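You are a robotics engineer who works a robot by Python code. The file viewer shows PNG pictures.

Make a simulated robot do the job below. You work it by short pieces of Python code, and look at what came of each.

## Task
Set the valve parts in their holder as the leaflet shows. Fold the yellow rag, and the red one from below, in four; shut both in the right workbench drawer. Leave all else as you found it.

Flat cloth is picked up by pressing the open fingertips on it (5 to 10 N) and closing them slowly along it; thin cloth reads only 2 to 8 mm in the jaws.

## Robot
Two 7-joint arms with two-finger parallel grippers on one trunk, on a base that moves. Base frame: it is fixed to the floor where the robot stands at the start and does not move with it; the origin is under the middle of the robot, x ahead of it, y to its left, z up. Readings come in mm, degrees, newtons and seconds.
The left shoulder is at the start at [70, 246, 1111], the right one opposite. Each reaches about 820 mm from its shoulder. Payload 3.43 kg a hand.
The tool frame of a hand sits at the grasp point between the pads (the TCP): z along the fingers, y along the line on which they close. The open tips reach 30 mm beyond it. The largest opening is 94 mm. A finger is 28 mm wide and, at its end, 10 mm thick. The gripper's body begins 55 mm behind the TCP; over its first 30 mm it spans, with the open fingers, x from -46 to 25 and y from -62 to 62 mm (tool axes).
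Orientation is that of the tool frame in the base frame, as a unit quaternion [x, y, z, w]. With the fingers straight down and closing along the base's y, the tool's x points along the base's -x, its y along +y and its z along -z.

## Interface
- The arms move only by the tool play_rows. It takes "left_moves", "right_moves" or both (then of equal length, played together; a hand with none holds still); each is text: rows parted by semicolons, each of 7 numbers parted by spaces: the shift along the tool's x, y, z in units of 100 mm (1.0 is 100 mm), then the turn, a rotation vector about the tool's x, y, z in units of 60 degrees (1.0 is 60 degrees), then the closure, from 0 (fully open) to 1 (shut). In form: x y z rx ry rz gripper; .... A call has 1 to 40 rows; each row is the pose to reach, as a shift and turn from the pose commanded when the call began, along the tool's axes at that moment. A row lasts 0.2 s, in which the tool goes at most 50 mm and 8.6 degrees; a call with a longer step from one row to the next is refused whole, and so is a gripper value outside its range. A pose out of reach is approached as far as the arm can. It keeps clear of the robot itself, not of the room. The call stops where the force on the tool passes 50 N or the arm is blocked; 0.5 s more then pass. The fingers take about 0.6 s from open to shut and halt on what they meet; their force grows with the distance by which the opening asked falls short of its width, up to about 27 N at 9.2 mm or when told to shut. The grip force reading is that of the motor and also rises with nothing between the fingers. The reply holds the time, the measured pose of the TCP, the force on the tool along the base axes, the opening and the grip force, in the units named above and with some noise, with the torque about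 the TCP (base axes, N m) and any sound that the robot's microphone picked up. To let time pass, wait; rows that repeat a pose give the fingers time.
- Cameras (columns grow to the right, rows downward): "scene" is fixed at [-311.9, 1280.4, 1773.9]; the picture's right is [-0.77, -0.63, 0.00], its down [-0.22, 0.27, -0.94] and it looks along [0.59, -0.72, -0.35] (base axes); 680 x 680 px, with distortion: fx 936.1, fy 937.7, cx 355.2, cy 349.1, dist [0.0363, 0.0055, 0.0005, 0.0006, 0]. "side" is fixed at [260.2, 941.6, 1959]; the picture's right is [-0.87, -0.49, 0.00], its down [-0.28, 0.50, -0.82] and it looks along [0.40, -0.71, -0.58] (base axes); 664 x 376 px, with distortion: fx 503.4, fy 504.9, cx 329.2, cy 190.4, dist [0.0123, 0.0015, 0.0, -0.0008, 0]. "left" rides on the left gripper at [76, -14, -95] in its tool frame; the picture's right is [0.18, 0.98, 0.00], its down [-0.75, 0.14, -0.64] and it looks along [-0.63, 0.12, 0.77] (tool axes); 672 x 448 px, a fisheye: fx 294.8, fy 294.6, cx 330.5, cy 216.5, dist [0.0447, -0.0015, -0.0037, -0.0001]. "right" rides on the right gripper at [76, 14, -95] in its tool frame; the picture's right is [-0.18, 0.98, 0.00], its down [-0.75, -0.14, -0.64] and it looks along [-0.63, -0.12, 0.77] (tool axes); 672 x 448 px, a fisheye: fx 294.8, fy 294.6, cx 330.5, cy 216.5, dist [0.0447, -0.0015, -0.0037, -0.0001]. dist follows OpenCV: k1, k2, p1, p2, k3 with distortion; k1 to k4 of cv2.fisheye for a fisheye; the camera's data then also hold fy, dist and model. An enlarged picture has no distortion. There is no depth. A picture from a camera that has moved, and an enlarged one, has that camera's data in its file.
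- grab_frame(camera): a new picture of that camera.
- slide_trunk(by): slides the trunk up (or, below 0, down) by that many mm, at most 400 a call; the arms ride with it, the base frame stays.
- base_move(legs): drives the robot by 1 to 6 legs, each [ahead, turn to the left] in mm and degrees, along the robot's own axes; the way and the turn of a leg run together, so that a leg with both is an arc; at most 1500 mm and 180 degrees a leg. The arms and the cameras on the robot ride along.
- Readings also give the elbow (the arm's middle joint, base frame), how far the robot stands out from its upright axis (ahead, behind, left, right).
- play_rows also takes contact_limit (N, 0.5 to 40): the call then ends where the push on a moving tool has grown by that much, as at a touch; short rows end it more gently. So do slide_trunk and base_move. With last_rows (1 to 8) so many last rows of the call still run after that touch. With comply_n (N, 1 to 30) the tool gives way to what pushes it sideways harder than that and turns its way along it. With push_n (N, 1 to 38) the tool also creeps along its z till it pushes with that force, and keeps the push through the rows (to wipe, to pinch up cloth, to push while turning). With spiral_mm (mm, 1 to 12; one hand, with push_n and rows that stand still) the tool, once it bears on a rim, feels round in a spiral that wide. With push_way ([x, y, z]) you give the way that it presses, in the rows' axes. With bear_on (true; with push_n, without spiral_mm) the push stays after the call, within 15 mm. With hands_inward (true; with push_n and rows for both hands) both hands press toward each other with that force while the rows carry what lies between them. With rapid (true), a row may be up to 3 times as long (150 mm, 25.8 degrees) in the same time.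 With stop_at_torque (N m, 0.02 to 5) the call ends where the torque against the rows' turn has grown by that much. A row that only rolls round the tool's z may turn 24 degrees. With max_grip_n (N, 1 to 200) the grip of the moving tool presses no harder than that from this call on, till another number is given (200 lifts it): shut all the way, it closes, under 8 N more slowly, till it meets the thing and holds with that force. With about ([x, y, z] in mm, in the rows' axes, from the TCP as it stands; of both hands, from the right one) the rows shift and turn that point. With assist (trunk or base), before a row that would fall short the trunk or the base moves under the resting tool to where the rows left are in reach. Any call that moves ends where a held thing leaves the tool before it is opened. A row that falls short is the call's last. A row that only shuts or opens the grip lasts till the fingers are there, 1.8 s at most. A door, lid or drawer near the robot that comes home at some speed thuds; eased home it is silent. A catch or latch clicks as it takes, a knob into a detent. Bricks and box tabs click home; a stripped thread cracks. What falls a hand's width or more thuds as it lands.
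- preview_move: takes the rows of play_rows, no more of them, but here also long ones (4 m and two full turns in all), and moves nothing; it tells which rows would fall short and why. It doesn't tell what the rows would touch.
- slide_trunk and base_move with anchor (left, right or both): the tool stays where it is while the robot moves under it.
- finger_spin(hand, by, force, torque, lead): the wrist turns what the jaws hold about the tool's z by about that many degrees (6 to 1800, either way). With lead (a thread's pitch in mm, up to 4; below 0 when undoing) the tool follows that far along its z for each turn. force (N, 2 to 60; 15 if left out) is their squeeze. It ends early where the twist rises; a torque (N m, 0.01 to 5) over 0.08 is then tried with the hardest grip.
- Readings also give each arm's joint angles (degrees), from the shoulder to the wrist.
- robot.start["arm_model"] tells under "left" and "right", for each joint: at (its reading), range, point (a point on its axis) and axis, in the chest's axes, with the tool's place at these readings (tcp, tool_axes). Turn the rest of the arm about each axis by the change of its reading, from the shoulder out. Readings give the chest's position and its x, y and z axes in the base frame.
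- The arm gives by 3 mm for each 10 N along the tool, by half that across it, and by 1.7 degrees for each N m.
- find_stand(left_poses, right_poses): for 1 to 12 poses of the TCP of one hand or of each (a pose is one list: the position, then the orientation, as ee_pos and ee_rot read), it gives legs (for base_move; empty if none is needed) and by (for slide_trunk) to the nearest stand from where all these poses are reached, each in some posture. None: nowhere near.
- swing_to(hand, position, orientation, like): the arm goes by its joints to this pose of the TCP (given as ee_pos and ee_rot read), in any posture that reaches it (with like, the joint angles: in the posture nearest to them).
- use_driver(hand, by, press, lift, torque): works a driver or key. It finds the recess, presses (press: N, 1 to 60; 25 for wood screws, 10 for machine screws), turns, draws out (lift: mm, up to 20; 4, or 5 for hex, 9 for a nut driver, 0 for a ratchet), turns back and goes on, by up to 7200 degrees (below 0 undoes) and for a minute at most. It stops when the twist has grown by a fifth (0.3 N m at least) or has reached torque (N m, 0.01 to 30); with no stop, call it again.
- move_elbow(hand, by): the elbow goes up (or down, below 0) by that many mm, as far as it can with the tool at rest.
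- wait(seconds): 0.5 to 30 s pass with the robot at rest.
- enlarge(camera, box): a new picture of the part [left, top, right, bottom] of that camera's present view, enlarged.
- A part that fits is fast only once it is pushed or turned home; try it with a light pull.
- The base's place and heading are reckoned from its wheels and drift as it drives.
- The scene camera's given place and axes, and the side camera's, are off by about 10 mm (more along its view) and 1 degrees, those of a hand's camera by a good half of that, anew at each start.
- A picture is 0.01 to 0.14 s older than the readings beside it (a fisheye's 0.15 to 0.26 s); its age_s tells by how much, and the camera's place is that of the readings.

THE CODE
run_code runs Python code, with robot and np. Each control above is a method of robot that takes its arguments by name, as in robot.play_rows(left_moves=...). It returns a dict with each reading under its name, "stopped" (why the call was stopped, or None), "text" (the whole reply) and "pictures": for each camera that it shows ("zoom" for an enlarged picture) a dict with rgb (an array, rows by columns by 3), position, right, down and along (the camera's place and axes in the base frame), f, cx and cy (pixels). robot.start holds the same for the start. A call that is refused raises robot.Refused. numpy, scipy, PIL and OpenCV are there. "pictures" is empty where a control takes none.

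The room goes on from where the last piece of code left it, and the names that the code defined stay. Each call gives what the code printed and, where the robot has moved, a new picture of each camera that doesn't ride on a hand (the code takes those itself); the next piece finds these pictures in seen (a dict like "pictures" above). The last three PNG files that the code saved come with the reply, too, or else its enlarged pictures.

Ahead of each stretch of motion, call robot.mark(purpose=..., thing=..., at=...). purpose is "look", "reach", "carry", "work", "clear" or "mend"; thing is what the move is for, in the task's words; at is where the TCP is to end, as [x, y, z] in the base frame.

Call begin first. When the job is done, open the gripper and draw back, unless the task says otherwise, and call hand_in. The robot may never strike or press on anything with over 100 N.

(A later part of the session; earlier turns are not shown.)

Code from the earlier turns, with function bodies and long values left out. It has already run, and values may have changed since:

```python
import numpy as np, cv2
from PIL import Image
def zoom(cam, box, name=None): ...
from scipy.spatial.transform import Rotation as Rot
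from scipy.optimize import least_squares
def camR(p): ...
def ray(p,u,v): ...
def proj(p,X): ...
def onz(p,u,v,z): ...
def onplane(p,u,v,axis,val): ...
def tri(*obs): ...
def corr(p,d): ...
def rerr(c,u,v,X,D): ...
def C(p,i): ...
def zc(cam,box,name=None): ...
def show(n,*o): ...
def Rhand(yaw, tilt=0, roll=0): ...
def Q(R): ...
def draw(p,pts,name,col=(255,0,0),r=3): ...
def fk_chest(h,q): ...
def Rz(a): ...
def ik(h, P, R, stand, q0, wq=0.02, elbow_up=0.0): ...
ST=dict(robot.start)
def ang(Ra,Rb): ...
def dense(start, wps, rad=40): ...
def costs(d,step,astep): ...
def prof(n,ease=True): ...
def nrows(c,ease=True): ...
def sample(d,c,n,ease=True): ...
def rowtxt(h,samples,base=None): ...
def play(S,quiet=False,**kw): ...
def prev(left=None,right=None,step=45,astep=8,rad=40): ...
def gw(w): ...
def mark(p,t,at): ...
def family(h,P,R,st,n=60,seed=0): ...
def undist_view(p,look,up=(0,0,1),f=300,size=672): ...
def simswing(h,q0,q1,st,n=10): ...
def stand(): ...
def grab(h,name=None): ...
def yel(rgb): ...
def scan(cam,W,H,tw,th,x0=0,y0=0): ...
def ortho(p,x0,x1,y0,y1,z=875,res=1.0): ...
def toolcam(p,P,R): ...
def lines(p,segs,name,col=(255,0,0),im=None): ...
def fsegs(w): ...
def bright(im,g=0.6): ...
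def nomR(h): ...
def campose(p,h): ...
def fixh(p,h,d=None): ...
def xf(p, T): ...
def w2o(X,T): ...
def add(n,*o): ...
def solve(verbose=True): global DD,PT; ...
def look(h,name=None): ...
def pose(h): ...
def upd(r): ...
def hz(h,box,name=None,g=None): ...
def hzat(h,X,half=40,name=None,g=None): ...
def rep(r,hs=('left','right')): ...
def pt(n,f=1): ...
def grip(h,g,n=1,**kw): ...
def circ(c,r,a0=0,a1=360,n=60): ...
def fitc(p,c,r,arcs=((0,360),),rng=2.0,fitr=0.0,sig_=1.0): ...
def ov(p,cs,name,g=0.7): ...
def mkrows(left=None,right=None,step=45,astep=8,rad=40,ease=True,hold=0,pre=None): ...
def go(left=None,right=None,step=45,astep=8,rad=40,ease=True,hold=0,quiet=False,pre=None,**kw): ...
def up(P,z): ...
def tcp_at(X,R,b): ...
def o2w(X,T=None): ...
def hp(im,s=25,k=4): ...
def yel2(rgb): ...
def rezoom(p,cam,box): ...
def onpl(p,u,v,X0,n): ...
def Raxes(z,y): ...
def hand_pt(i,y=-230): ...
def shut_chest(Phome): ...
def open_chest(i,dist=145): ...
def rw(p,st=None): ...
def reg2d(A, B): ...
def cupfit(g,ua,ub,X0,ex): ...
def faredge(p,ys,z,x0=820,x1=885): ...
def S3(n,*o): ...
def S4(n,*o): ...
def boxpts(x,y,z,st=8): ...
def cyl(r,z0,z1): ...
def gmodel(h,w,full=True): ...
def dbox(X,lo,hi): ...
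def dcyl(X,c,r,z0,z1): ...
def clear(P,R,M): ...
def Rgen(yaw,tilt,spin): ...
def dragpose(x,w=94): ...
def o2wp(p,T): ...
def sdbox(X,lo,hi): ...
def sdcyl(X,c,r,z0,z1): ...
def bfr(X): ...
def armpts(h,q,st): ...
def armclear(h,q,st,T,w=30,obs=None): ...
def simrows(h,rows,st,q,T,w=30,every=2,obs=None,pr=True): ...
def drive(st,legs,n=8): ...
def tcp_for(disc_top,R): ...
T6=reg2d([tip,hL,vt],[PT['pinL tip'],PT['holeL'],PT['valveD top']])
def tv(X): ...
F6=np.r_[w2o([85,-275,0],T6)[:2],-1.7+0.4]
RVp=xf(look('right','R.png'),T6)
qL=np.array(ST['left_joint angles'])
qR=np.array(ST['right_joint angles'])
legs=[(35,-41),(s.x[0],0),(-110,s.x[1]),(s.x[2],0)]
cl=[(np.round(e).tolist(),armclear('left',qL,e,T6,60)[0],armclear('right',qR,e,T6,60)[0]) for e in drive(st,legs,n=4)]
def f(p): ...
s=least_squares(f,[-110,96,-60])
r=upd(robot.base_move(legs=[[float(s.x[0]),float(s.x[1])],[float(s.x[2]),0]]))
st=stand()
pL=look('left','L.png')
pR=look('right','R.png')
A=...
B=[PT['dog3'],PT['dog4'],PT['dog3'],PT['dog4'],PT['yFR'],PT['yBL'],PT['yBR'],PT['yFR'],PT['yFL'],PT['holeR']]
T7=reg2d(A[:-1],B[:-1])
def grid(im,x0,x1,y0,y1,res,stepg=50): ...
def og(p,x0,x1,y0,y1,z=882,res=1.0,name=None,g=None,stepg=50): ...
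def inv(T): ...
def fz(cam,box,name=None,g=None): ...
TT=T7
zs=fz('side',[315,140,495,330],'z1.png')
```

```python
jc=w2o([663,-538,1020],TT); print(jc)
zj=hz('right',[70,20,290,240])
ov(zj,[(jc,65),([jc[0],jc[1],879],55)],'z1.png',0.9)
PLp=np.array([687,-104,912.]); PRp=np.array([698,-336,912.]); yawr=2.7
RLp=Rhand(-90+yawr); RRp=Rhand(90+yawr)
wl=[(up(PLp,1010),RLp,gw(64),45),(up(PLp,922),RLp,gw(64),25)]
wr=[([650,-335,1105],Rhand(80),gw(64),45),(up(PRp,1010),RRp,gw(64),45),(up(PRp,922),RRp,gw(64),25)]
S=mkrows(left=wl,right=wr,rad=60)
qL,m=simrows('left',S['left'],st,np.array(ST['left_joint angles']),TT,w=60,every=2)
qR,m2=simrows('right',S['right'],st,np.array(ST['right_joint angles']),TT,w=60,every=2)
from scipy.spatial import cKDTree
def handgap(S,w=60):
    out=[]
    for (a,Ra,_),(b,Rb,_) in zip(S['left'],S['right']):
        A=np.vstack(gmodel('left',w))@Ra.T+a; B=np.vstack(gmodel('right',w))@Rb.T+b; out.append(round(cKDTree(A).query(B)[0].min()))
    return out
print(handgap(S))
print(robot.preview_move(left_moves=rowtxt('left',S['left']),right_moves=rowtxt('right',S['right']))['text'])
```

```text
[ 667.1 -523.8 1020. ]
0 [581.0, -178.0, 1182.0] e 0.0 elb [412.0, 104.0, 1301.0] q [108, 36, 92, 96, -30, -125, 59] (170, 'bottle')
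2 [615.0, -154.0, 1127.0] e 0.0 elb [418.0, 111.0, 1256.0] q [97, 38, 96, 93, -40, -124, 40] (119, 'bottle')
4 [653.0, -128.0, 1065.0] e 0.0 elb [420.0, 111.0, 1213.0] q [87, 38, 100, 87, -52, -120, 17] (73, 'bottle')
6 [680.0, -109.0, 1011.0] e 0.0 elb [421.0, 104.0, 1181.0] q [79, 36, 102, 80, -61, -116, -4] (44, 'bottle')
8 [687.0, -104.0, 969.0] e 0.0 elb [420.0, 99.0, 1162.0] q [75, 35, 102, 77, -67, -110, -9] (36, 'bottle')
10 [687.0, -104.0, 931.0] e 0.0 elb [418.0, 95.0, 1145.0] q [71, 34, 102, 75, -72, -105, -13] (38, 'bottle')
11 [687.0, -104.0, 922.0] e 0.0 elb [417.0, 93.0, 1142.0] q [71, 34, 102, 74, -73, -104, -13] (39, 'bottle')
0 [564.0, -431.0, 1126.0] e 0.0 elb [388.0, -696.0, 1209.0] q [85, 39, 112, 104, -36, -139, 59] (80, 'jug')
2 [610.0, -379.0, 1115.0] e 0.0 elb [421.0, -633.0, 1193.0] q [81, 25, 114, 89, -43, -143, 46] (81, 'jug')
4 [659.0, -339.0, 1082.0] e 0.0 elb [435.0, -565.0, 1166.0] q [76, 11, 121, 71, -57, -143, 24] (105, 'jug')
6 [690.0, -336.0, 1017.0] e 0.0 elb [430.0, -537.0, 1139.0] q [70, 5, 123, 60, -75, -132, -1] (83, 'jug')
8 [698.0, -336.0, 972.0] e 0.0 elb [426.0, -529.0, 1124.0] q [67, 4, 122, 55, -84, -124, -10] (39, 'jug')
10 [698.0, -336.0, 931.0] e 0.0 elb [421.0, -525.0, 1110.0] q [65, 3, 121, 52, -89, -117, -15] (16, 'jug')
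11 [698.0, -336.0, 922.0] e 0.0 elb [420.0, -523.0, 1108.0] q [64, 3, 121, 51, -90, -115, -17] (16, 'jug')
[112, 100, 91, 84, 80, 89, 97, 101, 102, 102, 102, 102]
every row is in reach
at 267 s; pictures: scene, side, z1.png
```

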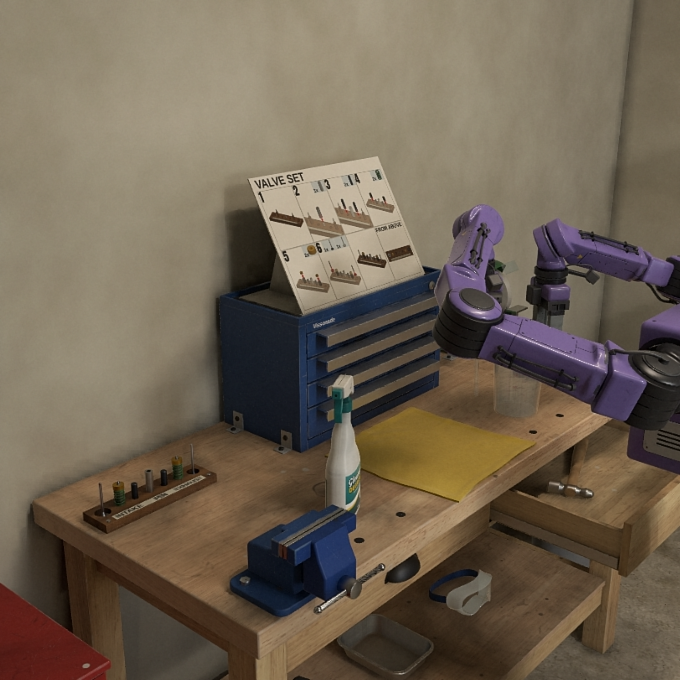

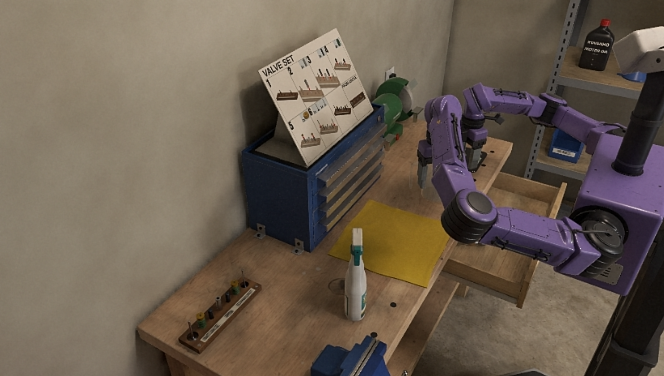

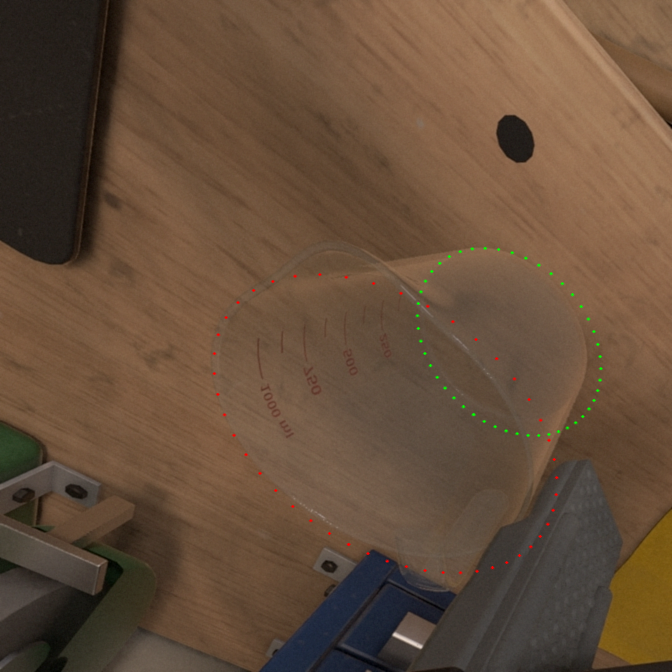

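```python
mark('reach','yellow rag',PLp)
r=play(S,quiet=True)
r=go(left=[(up(PLp,908),RLp,gw(64))],right=[(up(PRp,908),RRp,gw(64))],step=4,contact_limit=4)
pL=look('left','L.png'); pR=look('right','R.png')
```

```text
t 271.9 stopped: stopped in row 6 (right hand): the force on the tool changed by as much as was asked; the commanded pose now lies on the row's line, as far along as the tool got
  left [685.69, -103.95, 914.25] z [0.0, 0.002, -1.0] w 63.2 gf 0.2 F [0.0, 0.1, 1.5] M [0.01, -0.09, 0.0] elb [415.0, 90.0, 1136.0] q [  69.   33.  103.   73.  -74. -104.  -14.]
  right [696.41, -335.82, 914.89] z [0.001, -0.0, -1.0] w 64.3 gf 0.1 F [1.1, 0.0, 1.7] M [-0.05, 0.03, 0.01] elb [420.0, -525.0, 1115.0] q [  66.    3.  115.   49.  -87. -111.  -18.]
  | left joints allow a turn about the tool's z of: [160.0, -190.0]
  | right joints allow a turn about the tool's z of: [190.0, -150.0]
  | stopped in row 6 (right hand): the force on the tool changed by as much as was asked; the commanded pose now lies on the row's line, as far along as the tool got
  chest [87.1, -277.9, 1220.4]
at 272 s; pictures: scene, side, L.png, R.png
```

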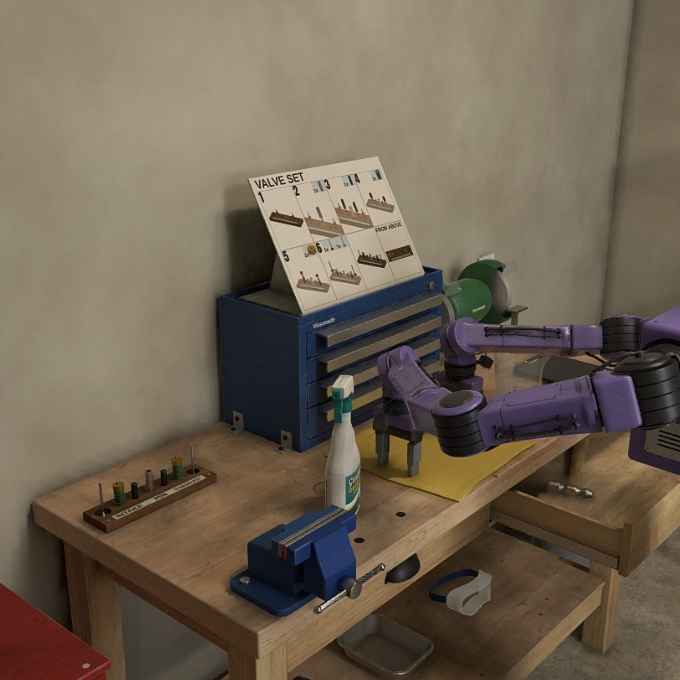

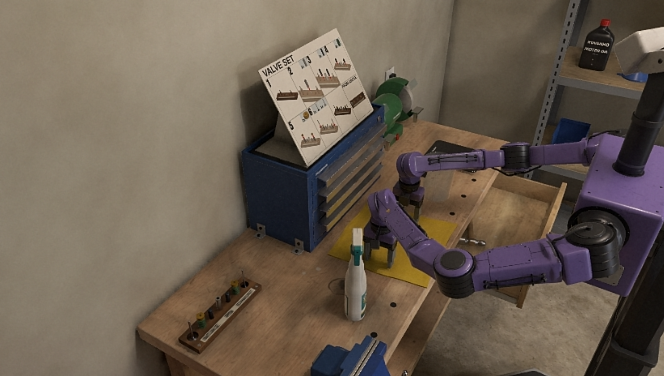

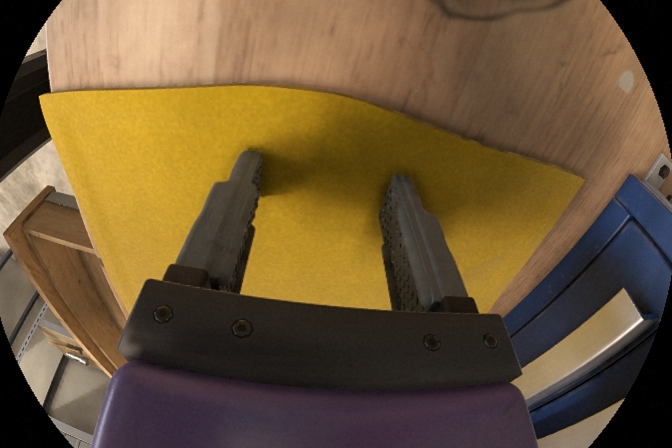

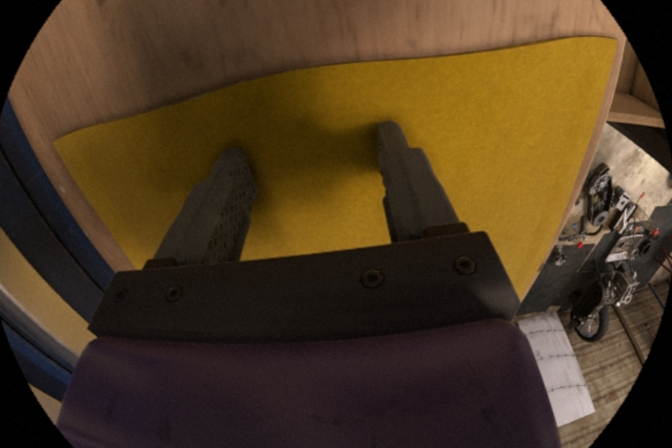

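```python
for p,c in ((pL,((39,96),(585,180))),(pR,((54,141),(619,40)))):
    a,b=[onz(p,*u,882.5) for u in c]; print(np.round(a),np.round(b),'mid',np.round((a+b)/2),'len',np.linalg.norm(a-b).round(),'tcp',np.round(p['P']))
def pinch(hs,w0,n=8,push=7,pre=3,w1=0,**kw):
    S={}
    for h in hs:
        P,R=pose(h); S[h]=[(P,R,gw(w0))]*pre+[(P,R,gw(w0+(w1-w0)*(i+1)/n)) for i in range(n)]+[(P,R,gw(w1))]
    return play(S,push_n=push,**kw)
mark('work','yellow rag',PLp)
r=pinch(('left','right'),64)
pL=look('left','L.png'); pR=look('right','R.png')
```

```text
[518. -78. 882.] [843. -57. 882.] mid [681. -68. 882.] len 326.0 tcp [ 686. -104.  914.]
[ 856. -377.  882.] [ 529. -398.  882.] mid [ 692. -388.  882.] len 327.0 tcp [ 696. -336.  915.]
t 275.9 stopped: None
  left [685.13, -104.32, 913.35] z [0.005, -0.005, -1.0] w 8.7 gf 19.9 F [0.0, 0.3, 6.8] M [0.01, 0.02, -0.02] elb [414.0, 91.0, 1136.0] q [  69.   33.  103.   72.  -74. -103.  -15.]
  right [696.46, -335.51, 913.83] z [0.001, 0.004, -1.0] w 8.9 gf 19.2 F [-1.4, -0.4, 7.4] M [-0.04, 0.06, 0.0] elb [421.0, -523.0, 1116.0] q [  66.    3.  115.   48.  -87. -110.  -19.]
  | left joints allow a turn about the tool's z of: [160.0, -190.0]
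  | right joints allow a turn about the tool's z of: [190.0, -150.0]
  chest [85.5, -278.1, 1220.6]
at 276 s; pictures: scene, side, L.png, R.png
```

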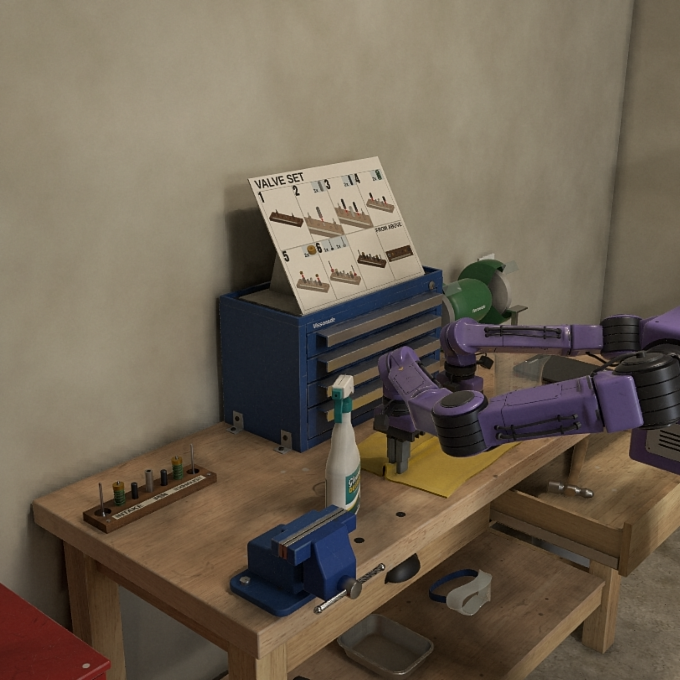

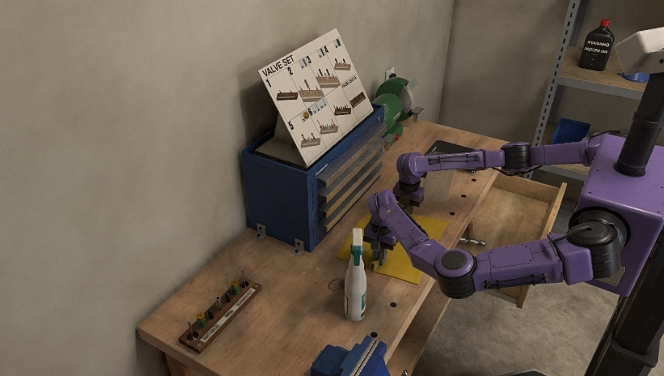

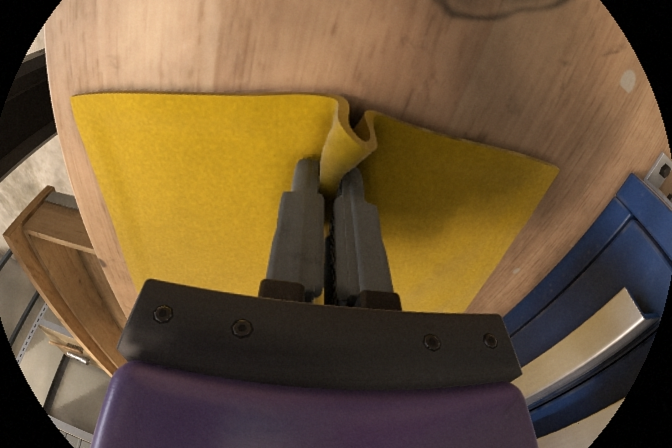

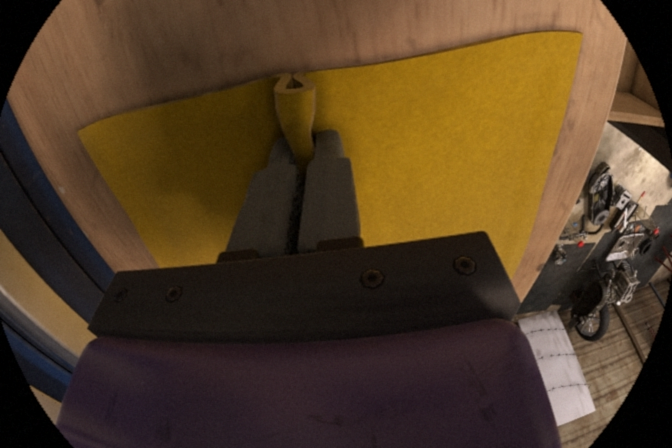

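```python
PL,RL=pose('left'); PR,RR=pose('right')
mid0=(PL+PR)/2; dL=PL-mid0; dR=PR-mid0
def both(seq,g=1.0):
    wl=[];wr=[]
    for (m,yaw,stp,*gg) in seq:
        Q_=Rz(yaw); g_=gg[0] if gg else g
        wl.append((np.array(m,float)+Q_@dL,Q_@RL,g_,stp)); wr.append((np.array(m,float)+Q_@dR,Q_@RR,g_,stp))
    return wl,wr
wl,wr=both([([675,mid0[1],1070],0,25),([560,mid0[1],1075],-2,30),([480,mid0[1],1040],-3.4,25)])
S=mkrows(left=wl,right=wr,rad=70)
qL,m=simrows('left',S['left'],stand(),np.array(ST['left_joint angles']),TT,w=10,every=4)
qR,m2=simrows('right',S['right'],stand(),np.array(ST['right_joint angles']),TT,w=10,every=4)
mark('work','yellow rag',[480,-220,1040])
r=play(S)
pL=look('left','L.png'); zs=fz('scene',[370,330,590,550],'z1.png',0.8)
```

```text
0 [684.0, -104.0, 923.0] e 0.0 elb [412.0, 93.0, 1140.0] q [70, 34, 103, 74, -73, -104, -14] (40, 'bottle')
4 [675.0, -104.0, 1012.0] e 0.0 elb [414.0, 108.0, 1180.0] q [79, 37, 103, 81, -61, -116, -5] (46, 'bottle')
8 [604.0, -104.0, 1073.0] e 0.0 elb [389.0, 150.0, 1212.0] q [86, 47, 101, 100, -49, -122, 8] (72, 'bottle')
12 [507.0, -104.0, 1051.0] e 0.0 elb [348.0, 191.0, 1207.0] q [84, 58, 100, 124, -51, -117, 16] (134, 'bottle')
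14 [481.0, -104.0, 1040.0] e 0.0 elb [337.0, 199.0, 1203.0] q [82, 61, 100, 129, -53, -116, 17] (149, 'bottle')
0 [695.0, -336.0, 924.0] e 0.0 elb [420.0, -528.0, 1119.0] q [67, 4, 115, 50, -86, -112, -17] (16, 'jug')
4 [685.0, -336.0, 1016.0] e 0.0 elb [429.0, -547.0, 1152.0] q [74, 7, 116, 60, -72, -127, -4] (81, 'jug')
8 [606.0, -336.0, 1073.0] e 0.0 elb [424.0, -605.0, 1178.0] q [79, 19, 110, 86, -52, -134, 19] (114, 'jug')
12 [505.0, -336.0, 1052.0] e 0.0 elb [406.0, -649.0, 1170.0] q [77, 29, 106, 111, -51, -129, 34] (149, 'jug')
14 [479.0, -336.0, 1040.0] e 0.0 elb [401.0, -656.0, 1164.0] q [76, 30, 105, 116, -52, -127, 38] (156, 'jug')
t 279.4 stopped: None
  left [481.93, -105.05, 1036.09] z [0.005, -0.003, -1.0] w 8.2 gf 18.4 F [0.1, -0.3, -0.5] M [0.05, 0.02, 0.0] elb [339.0, 199.0, 1200.0] q [  81.   61.  101.  129.  -53. -116.   18.]
  right [479.14, -335.14, 1035.99] z [0.003, 0.003, -1.0] w 8.5 gf 18.3 F [0.5, -0.3, -0.5] M [0.05, 0.07, 0.02] elb [402.0, -654.0, 1155.0] q [  74.   30.  106.  116.  -53. -130.   39.]
  | left joints allow a turn about the tool's z of: [220.0, -160.0]
  | right joints allow a turn about the tool's z of: [220.0, -230.0]
  chest [87.5, -277.9, 1220.6]
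at 280 s; pictures: scene, side, L.png, z1.png
```

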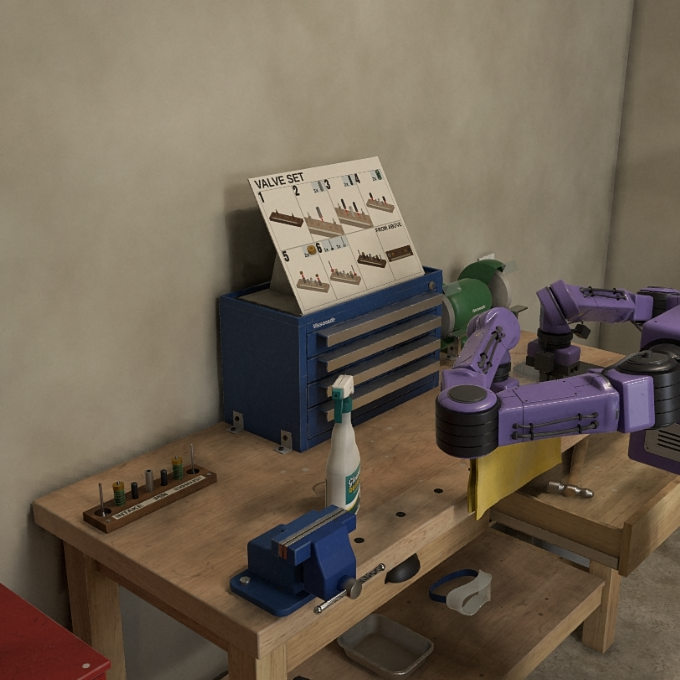

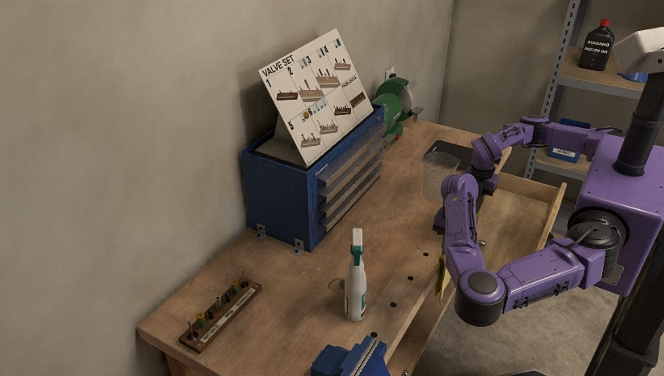

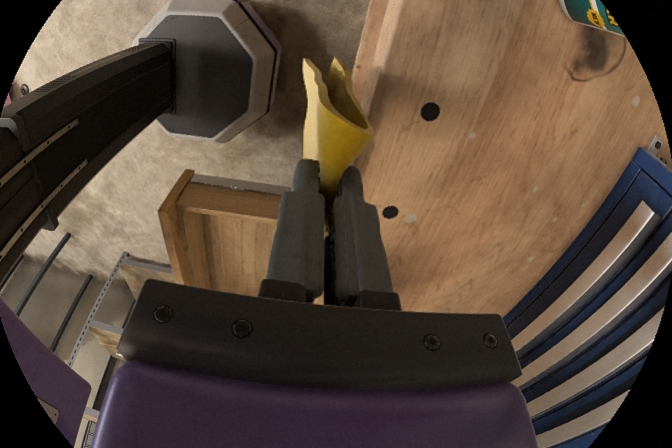

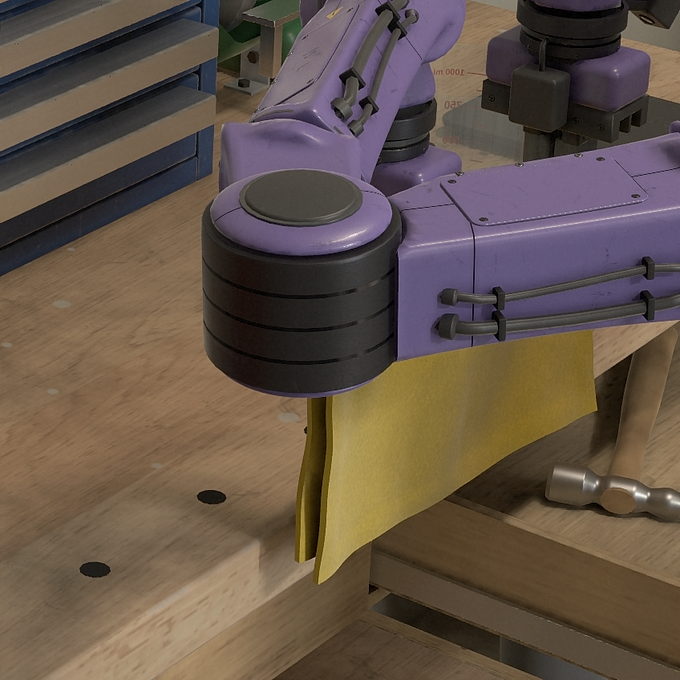

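```python
PL,RL=pose('left'); PR,RR=pose('right')
mid0=(PL+PR)/2; dL=PL-mid0; dR=PR-mid0
def Ry(a): return Rot.from_euler('y',a,degrees=True).as_matrix()
def both(seq,g=1.0):
    wl=[];wr=[]
    for (m,lean,stp,*gg) in seq:
        Q_=Ry(lean); g_=gg[0] if gg else g
        wl.append((np.array(m,float)+dL,Q_@RL,g_,stp)); wr.append((np.array(m,float)+dR,Q_@RR,g_,stp))
    return wl,wr
y0=mid0[1]
wl,wr=both([([505,y0,1000],2,20),([580,y0,950],8,20),([642,y0,928],12,16)])
print(wl[-1][1][:,2])
S=mkrows(left=wl,right=wr,rad=40)
qL,m=simrows('left',S['left'],stand(),np.array(ST['left_joint angles']),TT,w=10,every=4)
qR,m2=simrows('right',S['right'],stand(),np.array(ST['right_joint angles']),TT,w=10,every=4)
mark('work','yellow rag',[642,y0,928])
r=play(S)
pL=look('left','L.png'); pR=look('right','R.png'); zs=fz('scene',[350,380,550,530],'z1.png',0.8)
```

```text
[-0.2 -0.  -1. ]
0 [486.0, -105.0, 1030.0] e 0.0 elb [341.0, 197.0, 1196.0] q [80, 60, 100, 128, -54, -115, 17] (141, 'bottle')
4 [537.0, -105.0, 980.0] e 0.0 elb [363.0, 174.0, 1172.0] q [74, 53, 99, 113, -59, -113, 7] (95, 'bottle')
8 [598.0, -105.0, 945.0] e 0.0 elb [393.0, 135.0, 1154.0] q [72, 43, 99, 93, -59, -114, -3] (49, 'bottle')
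12 [643.0, -105.0, 928.0] e 0.0 elb [415.0, 96.0, 1147.0] q [72, 34, 100, 75, -58, -116, -10] (40, 'bottle')
0 [483.0, -335.0, 1030.0] e 0.0 elb [401.0, -653.0, 1149.0] q [73, 30, 106, 115, -54, -129, 38] (149, 'jug')
4 [534.0, -335.0, 980.0] e 0.0 elb [399.0, -632.0, 1117.0] q [66, 25, 108, 101, -61, -128, 25] (95, 'jug')
8 [595.0, -335.0, 945.0] e 0.0 elb [408.0, -591.0, 1106.0] q [64, 17, 111, 79, -64, -127, 11] (36, 'jug')
12 [641.0, -335.0, 928.0] e 0.0 elb [418.0, -547.0, 1113.0] q [66, 8, 113, 59, -67, -126, 0] (18, 'jug')
t 283.5 stopped: None
  left [643.21, -104.45, 927.29] z [-0.206, 0.0, -0.979] w 8.2 gf 18.4 F [-1.1, 0.5, 0.1] M [-0.1, -0.11, 0.03] elb [416.0, 96.0, 1150.0] q [  73.   34.   98.   75.  -57. -115.  -11.]
  right [640.1, -335.94, 928.08] z [-0.206, -0.001, -0.979] w 8.4 gf 18.0 F [0.5, 1.0, -0.5] M [-0.1, 0.09, 0.02] elb [419.0, -547.0, 1114.0] q [  66.    8.  112.   58.  -67. -126.   -0.]
  | left joints allow a turn about the tool's z of: [180.0, -250.0]
  | right joints allow a turn about the tool's z of: [180.0, -180.0]
  chest [87.8, -277.7, 1220.4]
at 283 s; pictures: scene, side, L.png, R.png, z1.png
```

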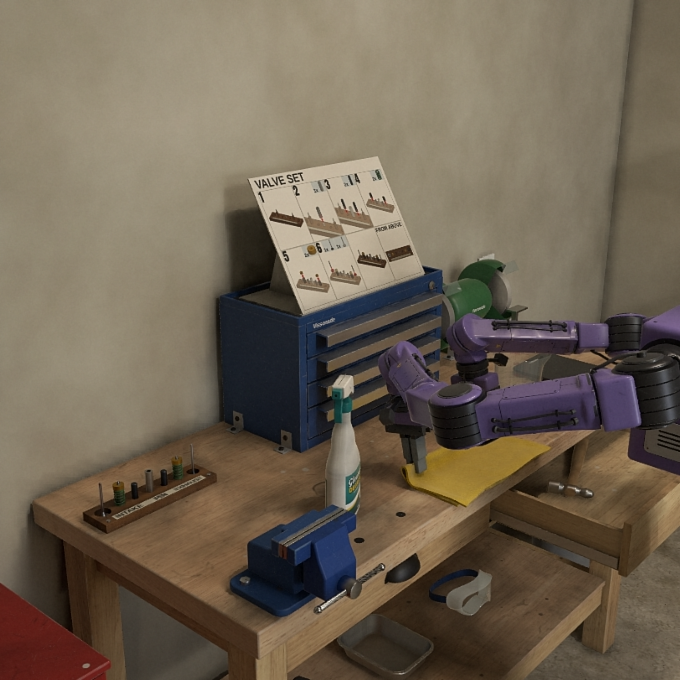

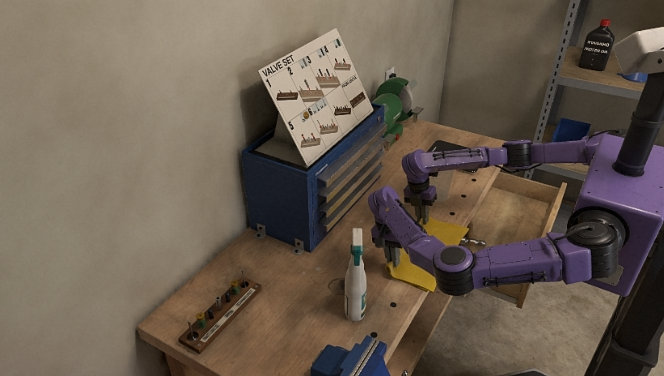

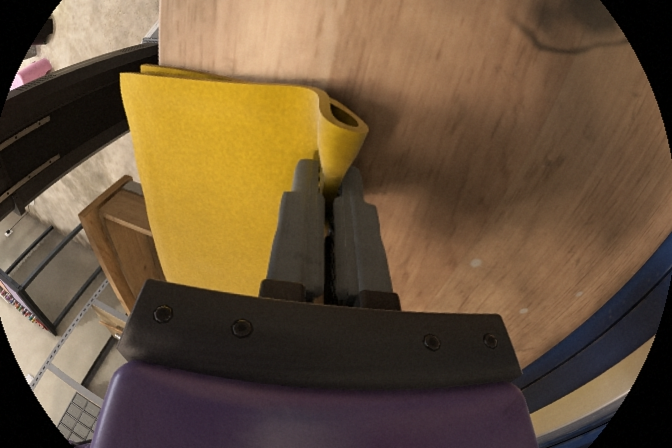

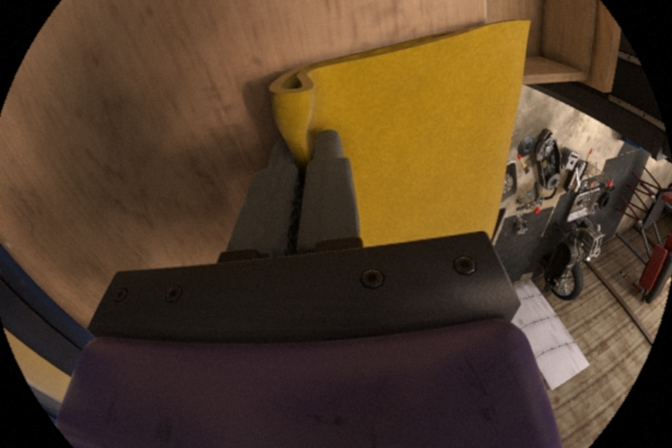

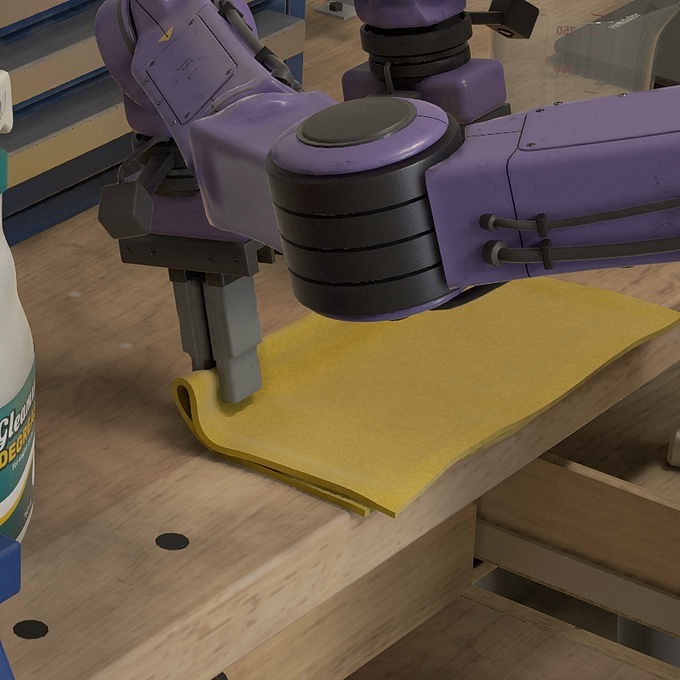

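```python
PL,RL=pose('left'); PR,RR=pose('right')
st=stand()
PLw=np.array([520,-20,1090.]); RLw=Rhand(-45)
Pm=np.array([590,-222,985.]); Rm=Rhand(-0.8)
A1=mkrows(left=[(PL+[10,0,0],RL,1.0,12),(PL+[36,0,2],RL,gw(46),12)],right=[(PR+[10,0,0],RR,1.0,12),(PR+[36,0,2],RR,gw(46),12)],rad=3)
mark('clear','yellow rag',PR+[36,0,2])
r=play(A1)
zs=fz('scene',[350,380,550,530],'z1.png',0.8)
pL=look('left','L.png'); pR=look('right','R.png')
```

```text
t 284.9 stopped: None
  left [678.95, -104.52, 929.37] z [-0.208, -0.0, -0.978] w 46.3 gf 0.0 F [-1.4, 0.8, 0.6] M [-0.11, -0.19, 0.04] elb [431.0, 64.0, 1150.0] q [  74.   27.  100.   61.  -58. -117.  -16.]
  right [676.83, -335.95, 929.95] z [-0.208, 0.001, -0.978] w 45.6 gf 0.1 F [0.3, 1.1, -0.7] M [-0.14, 0.04, 0.02] elb [426.0, -502.0, 1135.0] q [  70.   -2.  115.   39.  -72. -124.  -12.]
  | left joints allow a turn about the tool's z of: [160.0, -200.0]
  | right joints allow a turn about the tool's z of: [190.0, -160.0]
  chest [87.7, -277.8, 1220.9]
at 285 s; pictures: scene, side, z1.png, L.png, R.png
```

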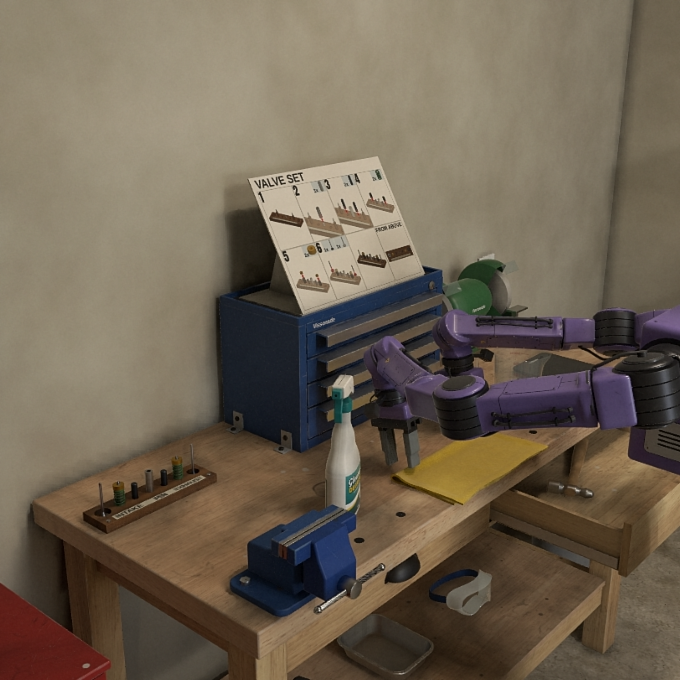

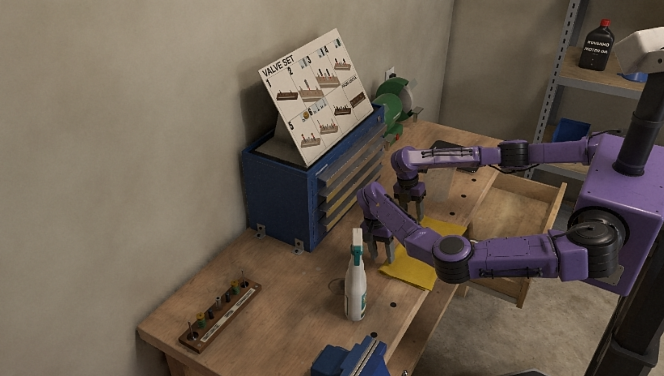

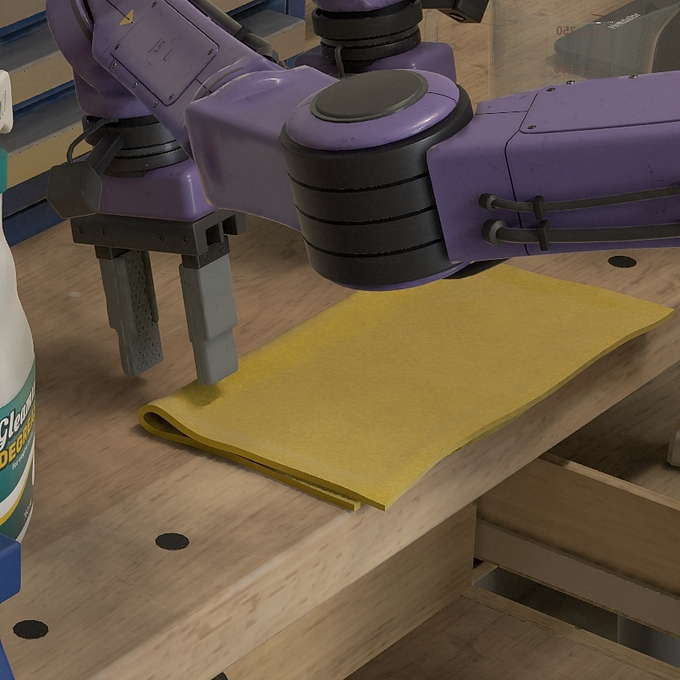

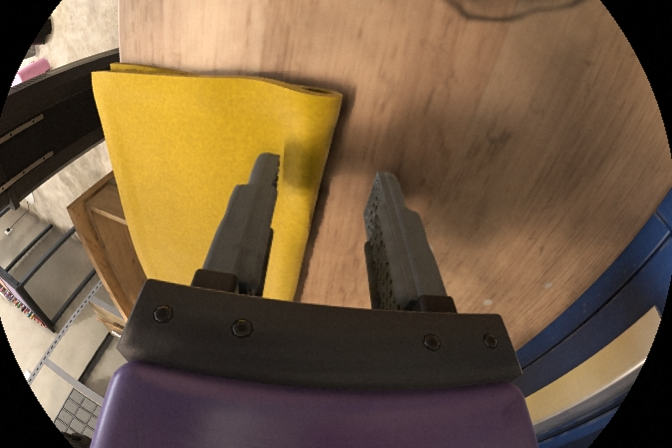

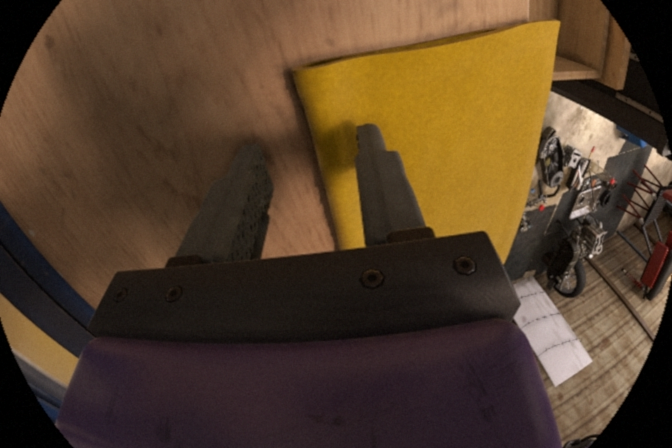

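```python
c=[onz(pL,92,72,889),onz(pL,111,64,883),onz(pL,343,94,890),onz(pR,292,70,890),onz(pR,559,20,889)]
print(np.round(c))
Rv=xf(RVp,inv(TT))
og(Rv,220,620,-960,-260,z=730,res=0.9,name='o1.png',g=0.8)
zd=fz('side',[430,160,590,320],'z1.png',0.7)
og(zd,220,620,-960,-260,z=730,res=0.9,name='o2.png',g=0.7)
```

```text
[[ 507.  -69.  889.]
 [ 521.  -65.  883.]
 [ 671.  -60.  890.]
 [ 669. -378.  890.]
 [ 503. -390.  889.]]
at 285 s; pictures: o1.png, z1.png, o2.png
```

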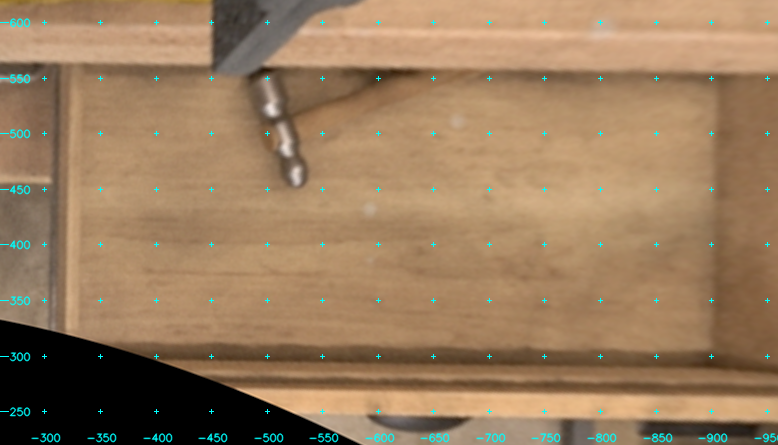

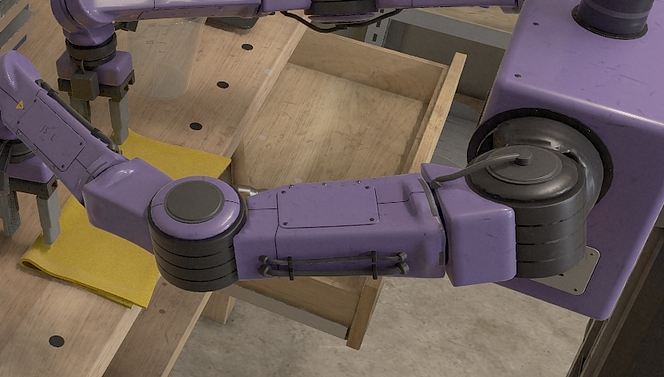

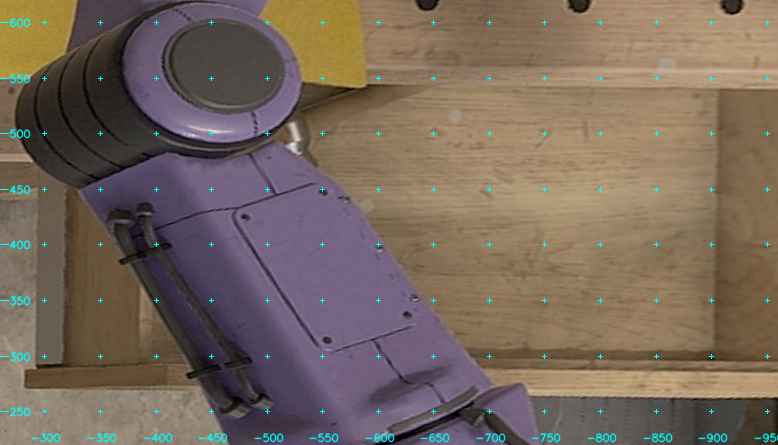

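```python
PL,RL=pose('left'); PR,RR=pose('right'); st=stand()
Pm=np.array([590,-224,928.]); Rm=Rhand(1.5)
wl=[([640,-100,975],Rhand(-85)@Rot.from_euler('x',0,degrees=True).as_matrix(),gw(60),45),([520,-60,1020],Rhand(-55),gw(70),45),([420,-10,1020],Rhand(-20,10),gw(70),45)]
wr=[([650,-325,975],Rhand(70),gw(60),45),([600,-250,975],Rhand(15),gw(84),40),(up(Pm,955),Rm,gw(84),25),(Pm,Rm,gw(84),15)]
S=mkrows(left=wl,right=wr,rad=30)
qL,m=simrows('left',S['left'],st,np.array(ST['left_joint angles']),TT,w=60,every=3)
qR,m2=simrows('right',S['right'],st,np.array(ST['right_joint angles']),TT,w=60,every=3)
hg=handgap(S,84); print(hg,m,m2)
if min(hg)>40 and min(m,m2)>12:
    mark('reach','yellow rag',Pm)
    r=play(S,quiet=True)
    r=go(right=[(up(Pm,912),Rm,gw(84))],step=4,contact_limit=4)
    pR=look('right','R.png')
```

```text
0 [672.0, -104.0, 938.0] e 0.0 elb [425.0, 80.0, 1153.0] q [74, 31, 100, 68, -59, -115, -13] (35, 'bottle')
3 [617.0, -92.0, 983.0] e 0.0 elb [386.0, 151.0, 1174.0] q [76, 47, 100, 97, -64, -111, 8] (51, 'bottle')
6 [546.0, -69.0, 1010.0] e 0.0 elb [341.0, 197.0, 1196.0] q [80, 60, 98, 116, -59, -111, 32] (78, 'bottle')
9 [489.0, -44.0, 1020.0] e 0.0 elb [282.0, 233.0, 1207.0] q [81, 74, 97, 131, -61, -106, 49] (104, 'bottle')
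12 [439.0, -20.0, 1020.0] e 1.5 elb [208.0, 254.0, 1219.0] q [79, 89, 98, 144, -67, -98, 60] (123, 'bottle')
14 [420.0, -10.0, 1020.0] e 17.9 elb [192.0, 256.0, 1226.0] q [64, 93, 113, 144, -64, -97, 63] (125, 'bottle')
0 [673.0, -334.0, 936.0] e 0.0 elb [425.0, -518.0, 1129.0] q [69, 2, 115, 46, -72, -124, -6] (19, 'jug')
3 [647.0, -318.0, 971.0] e 0.0 elb [422.0, -565.0, 1127.0] q [69, 11, 111, 71, -74, -121, 26] (67, 'jug')
6 [626.0, -289.0, 975.0] e 0.0 elb [426.0, -557.0, 1135.0] q [71, 10, 107, 74, -71, -120, 55] (94, 'jug')
9 [606.0, -259.0, 974.0] e 0.0 elb [429.0, -543.0, 1142.0] q [73, 7, 103, 75, -70, -117, 82] (104, 'jug')
12 [590.0, -224.0, 945.0] e 0.0 elb [427.0, -518.0, 1135.0] q [72, 2, 99, 72, -73, -112, 101] (107, 'jug')
14 [590.0, -224.0, 928.0] e 0.0 elb [424.0, -516.0, 1127.0] q [70, 2, 98, 71, -76, -110, 99] (102, 'jug')
[101, 101, 100, 96, 99, 102, 103, 108, 113, 122, 126, 111, 113, 125, 132] 35 19
t 290.4 stopped: stopped in row 8 (right hand): the force on the tool changed by as much as was asked; the commanded pose now lies on the row's line, as far along as the tool got
  right [589.73, -223.53, 917.74] z [0.006, 0.001, -1.0] w 83.8 gf 0.0 F [0.3, -0.6, 2.3] M [0.07, 0.05, -0.01] elb [423.0, -514.0, 1121.0] q [  69.    2.   98.   70.  -77. -109.   98.]
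  | right joints allow a turn about the tool's z of: [110.0, -270.0]
  | stopped in row 8 (right hand): the force on the tool changed by as much as was asked; the commanded pose now lies on the row's line, as far along as the tool got
  chest [87.4, -277.7, 1220.3]
at 290 s; pictures: scene, side, R.png
```

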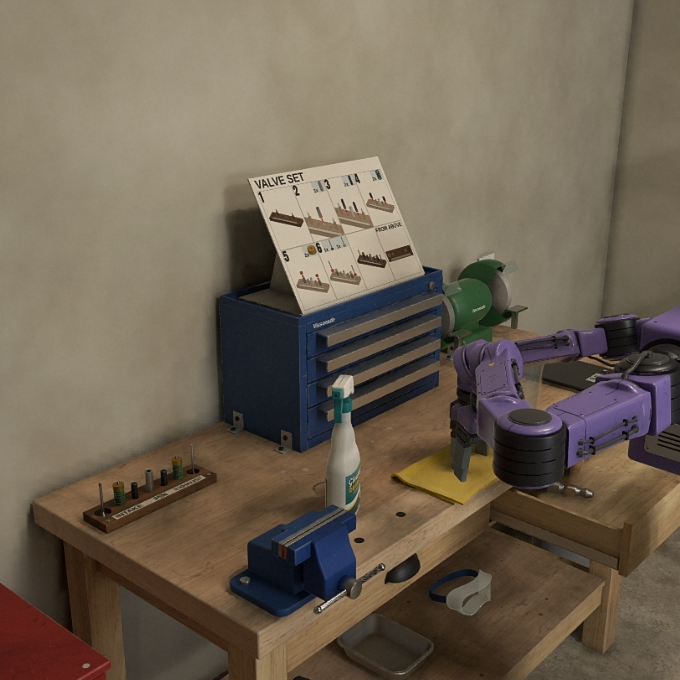

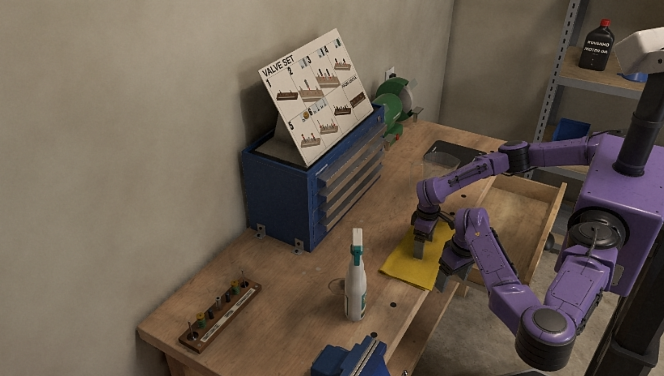

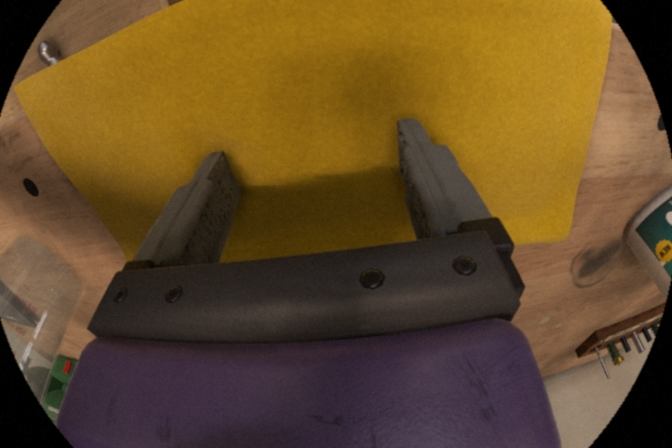

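```python
mark('work','yellow rag',Pm)
r=pinch(('right',),84,n=11,push=9,pre=2)
pR=look('right','R.png'); pL=look('left','L.png'); print(pose('left'),ST['left_joint angles'])
zs=fz('scene',[380,400,540,520],'z1.png',0.8)
```

```text
t 293.8 stopped: None
  right [589.38, -223.31, 917.1] z [0.006, 0.005, -1.0] w 10.6 gf 25.2 F [-0.2, -0.4, 9.5] M [0.1, 0.1, -0.02] elb [423.0, -515.0, 1122.0] q [  70.    2.   98.   70.  -77. -108.   98.]
  | right joints allow a turn about the tool's z of: [80.0, -270.0]
  chest [86.4, -277.9, 1220.4]
(array([ 440.2,  -20.1, 1019.8]), array([[-0.9,  0.5,  0.1],
       [ 0.4,  0.9, -0.1],
       [-0.1,  0. , -1. ]])) [82.0, 89.6, 95.2, 143.9, -67.0, -97.7, 59.7]
at 294 s; pictures: scene, side, R.png, L.png, z1.png
```

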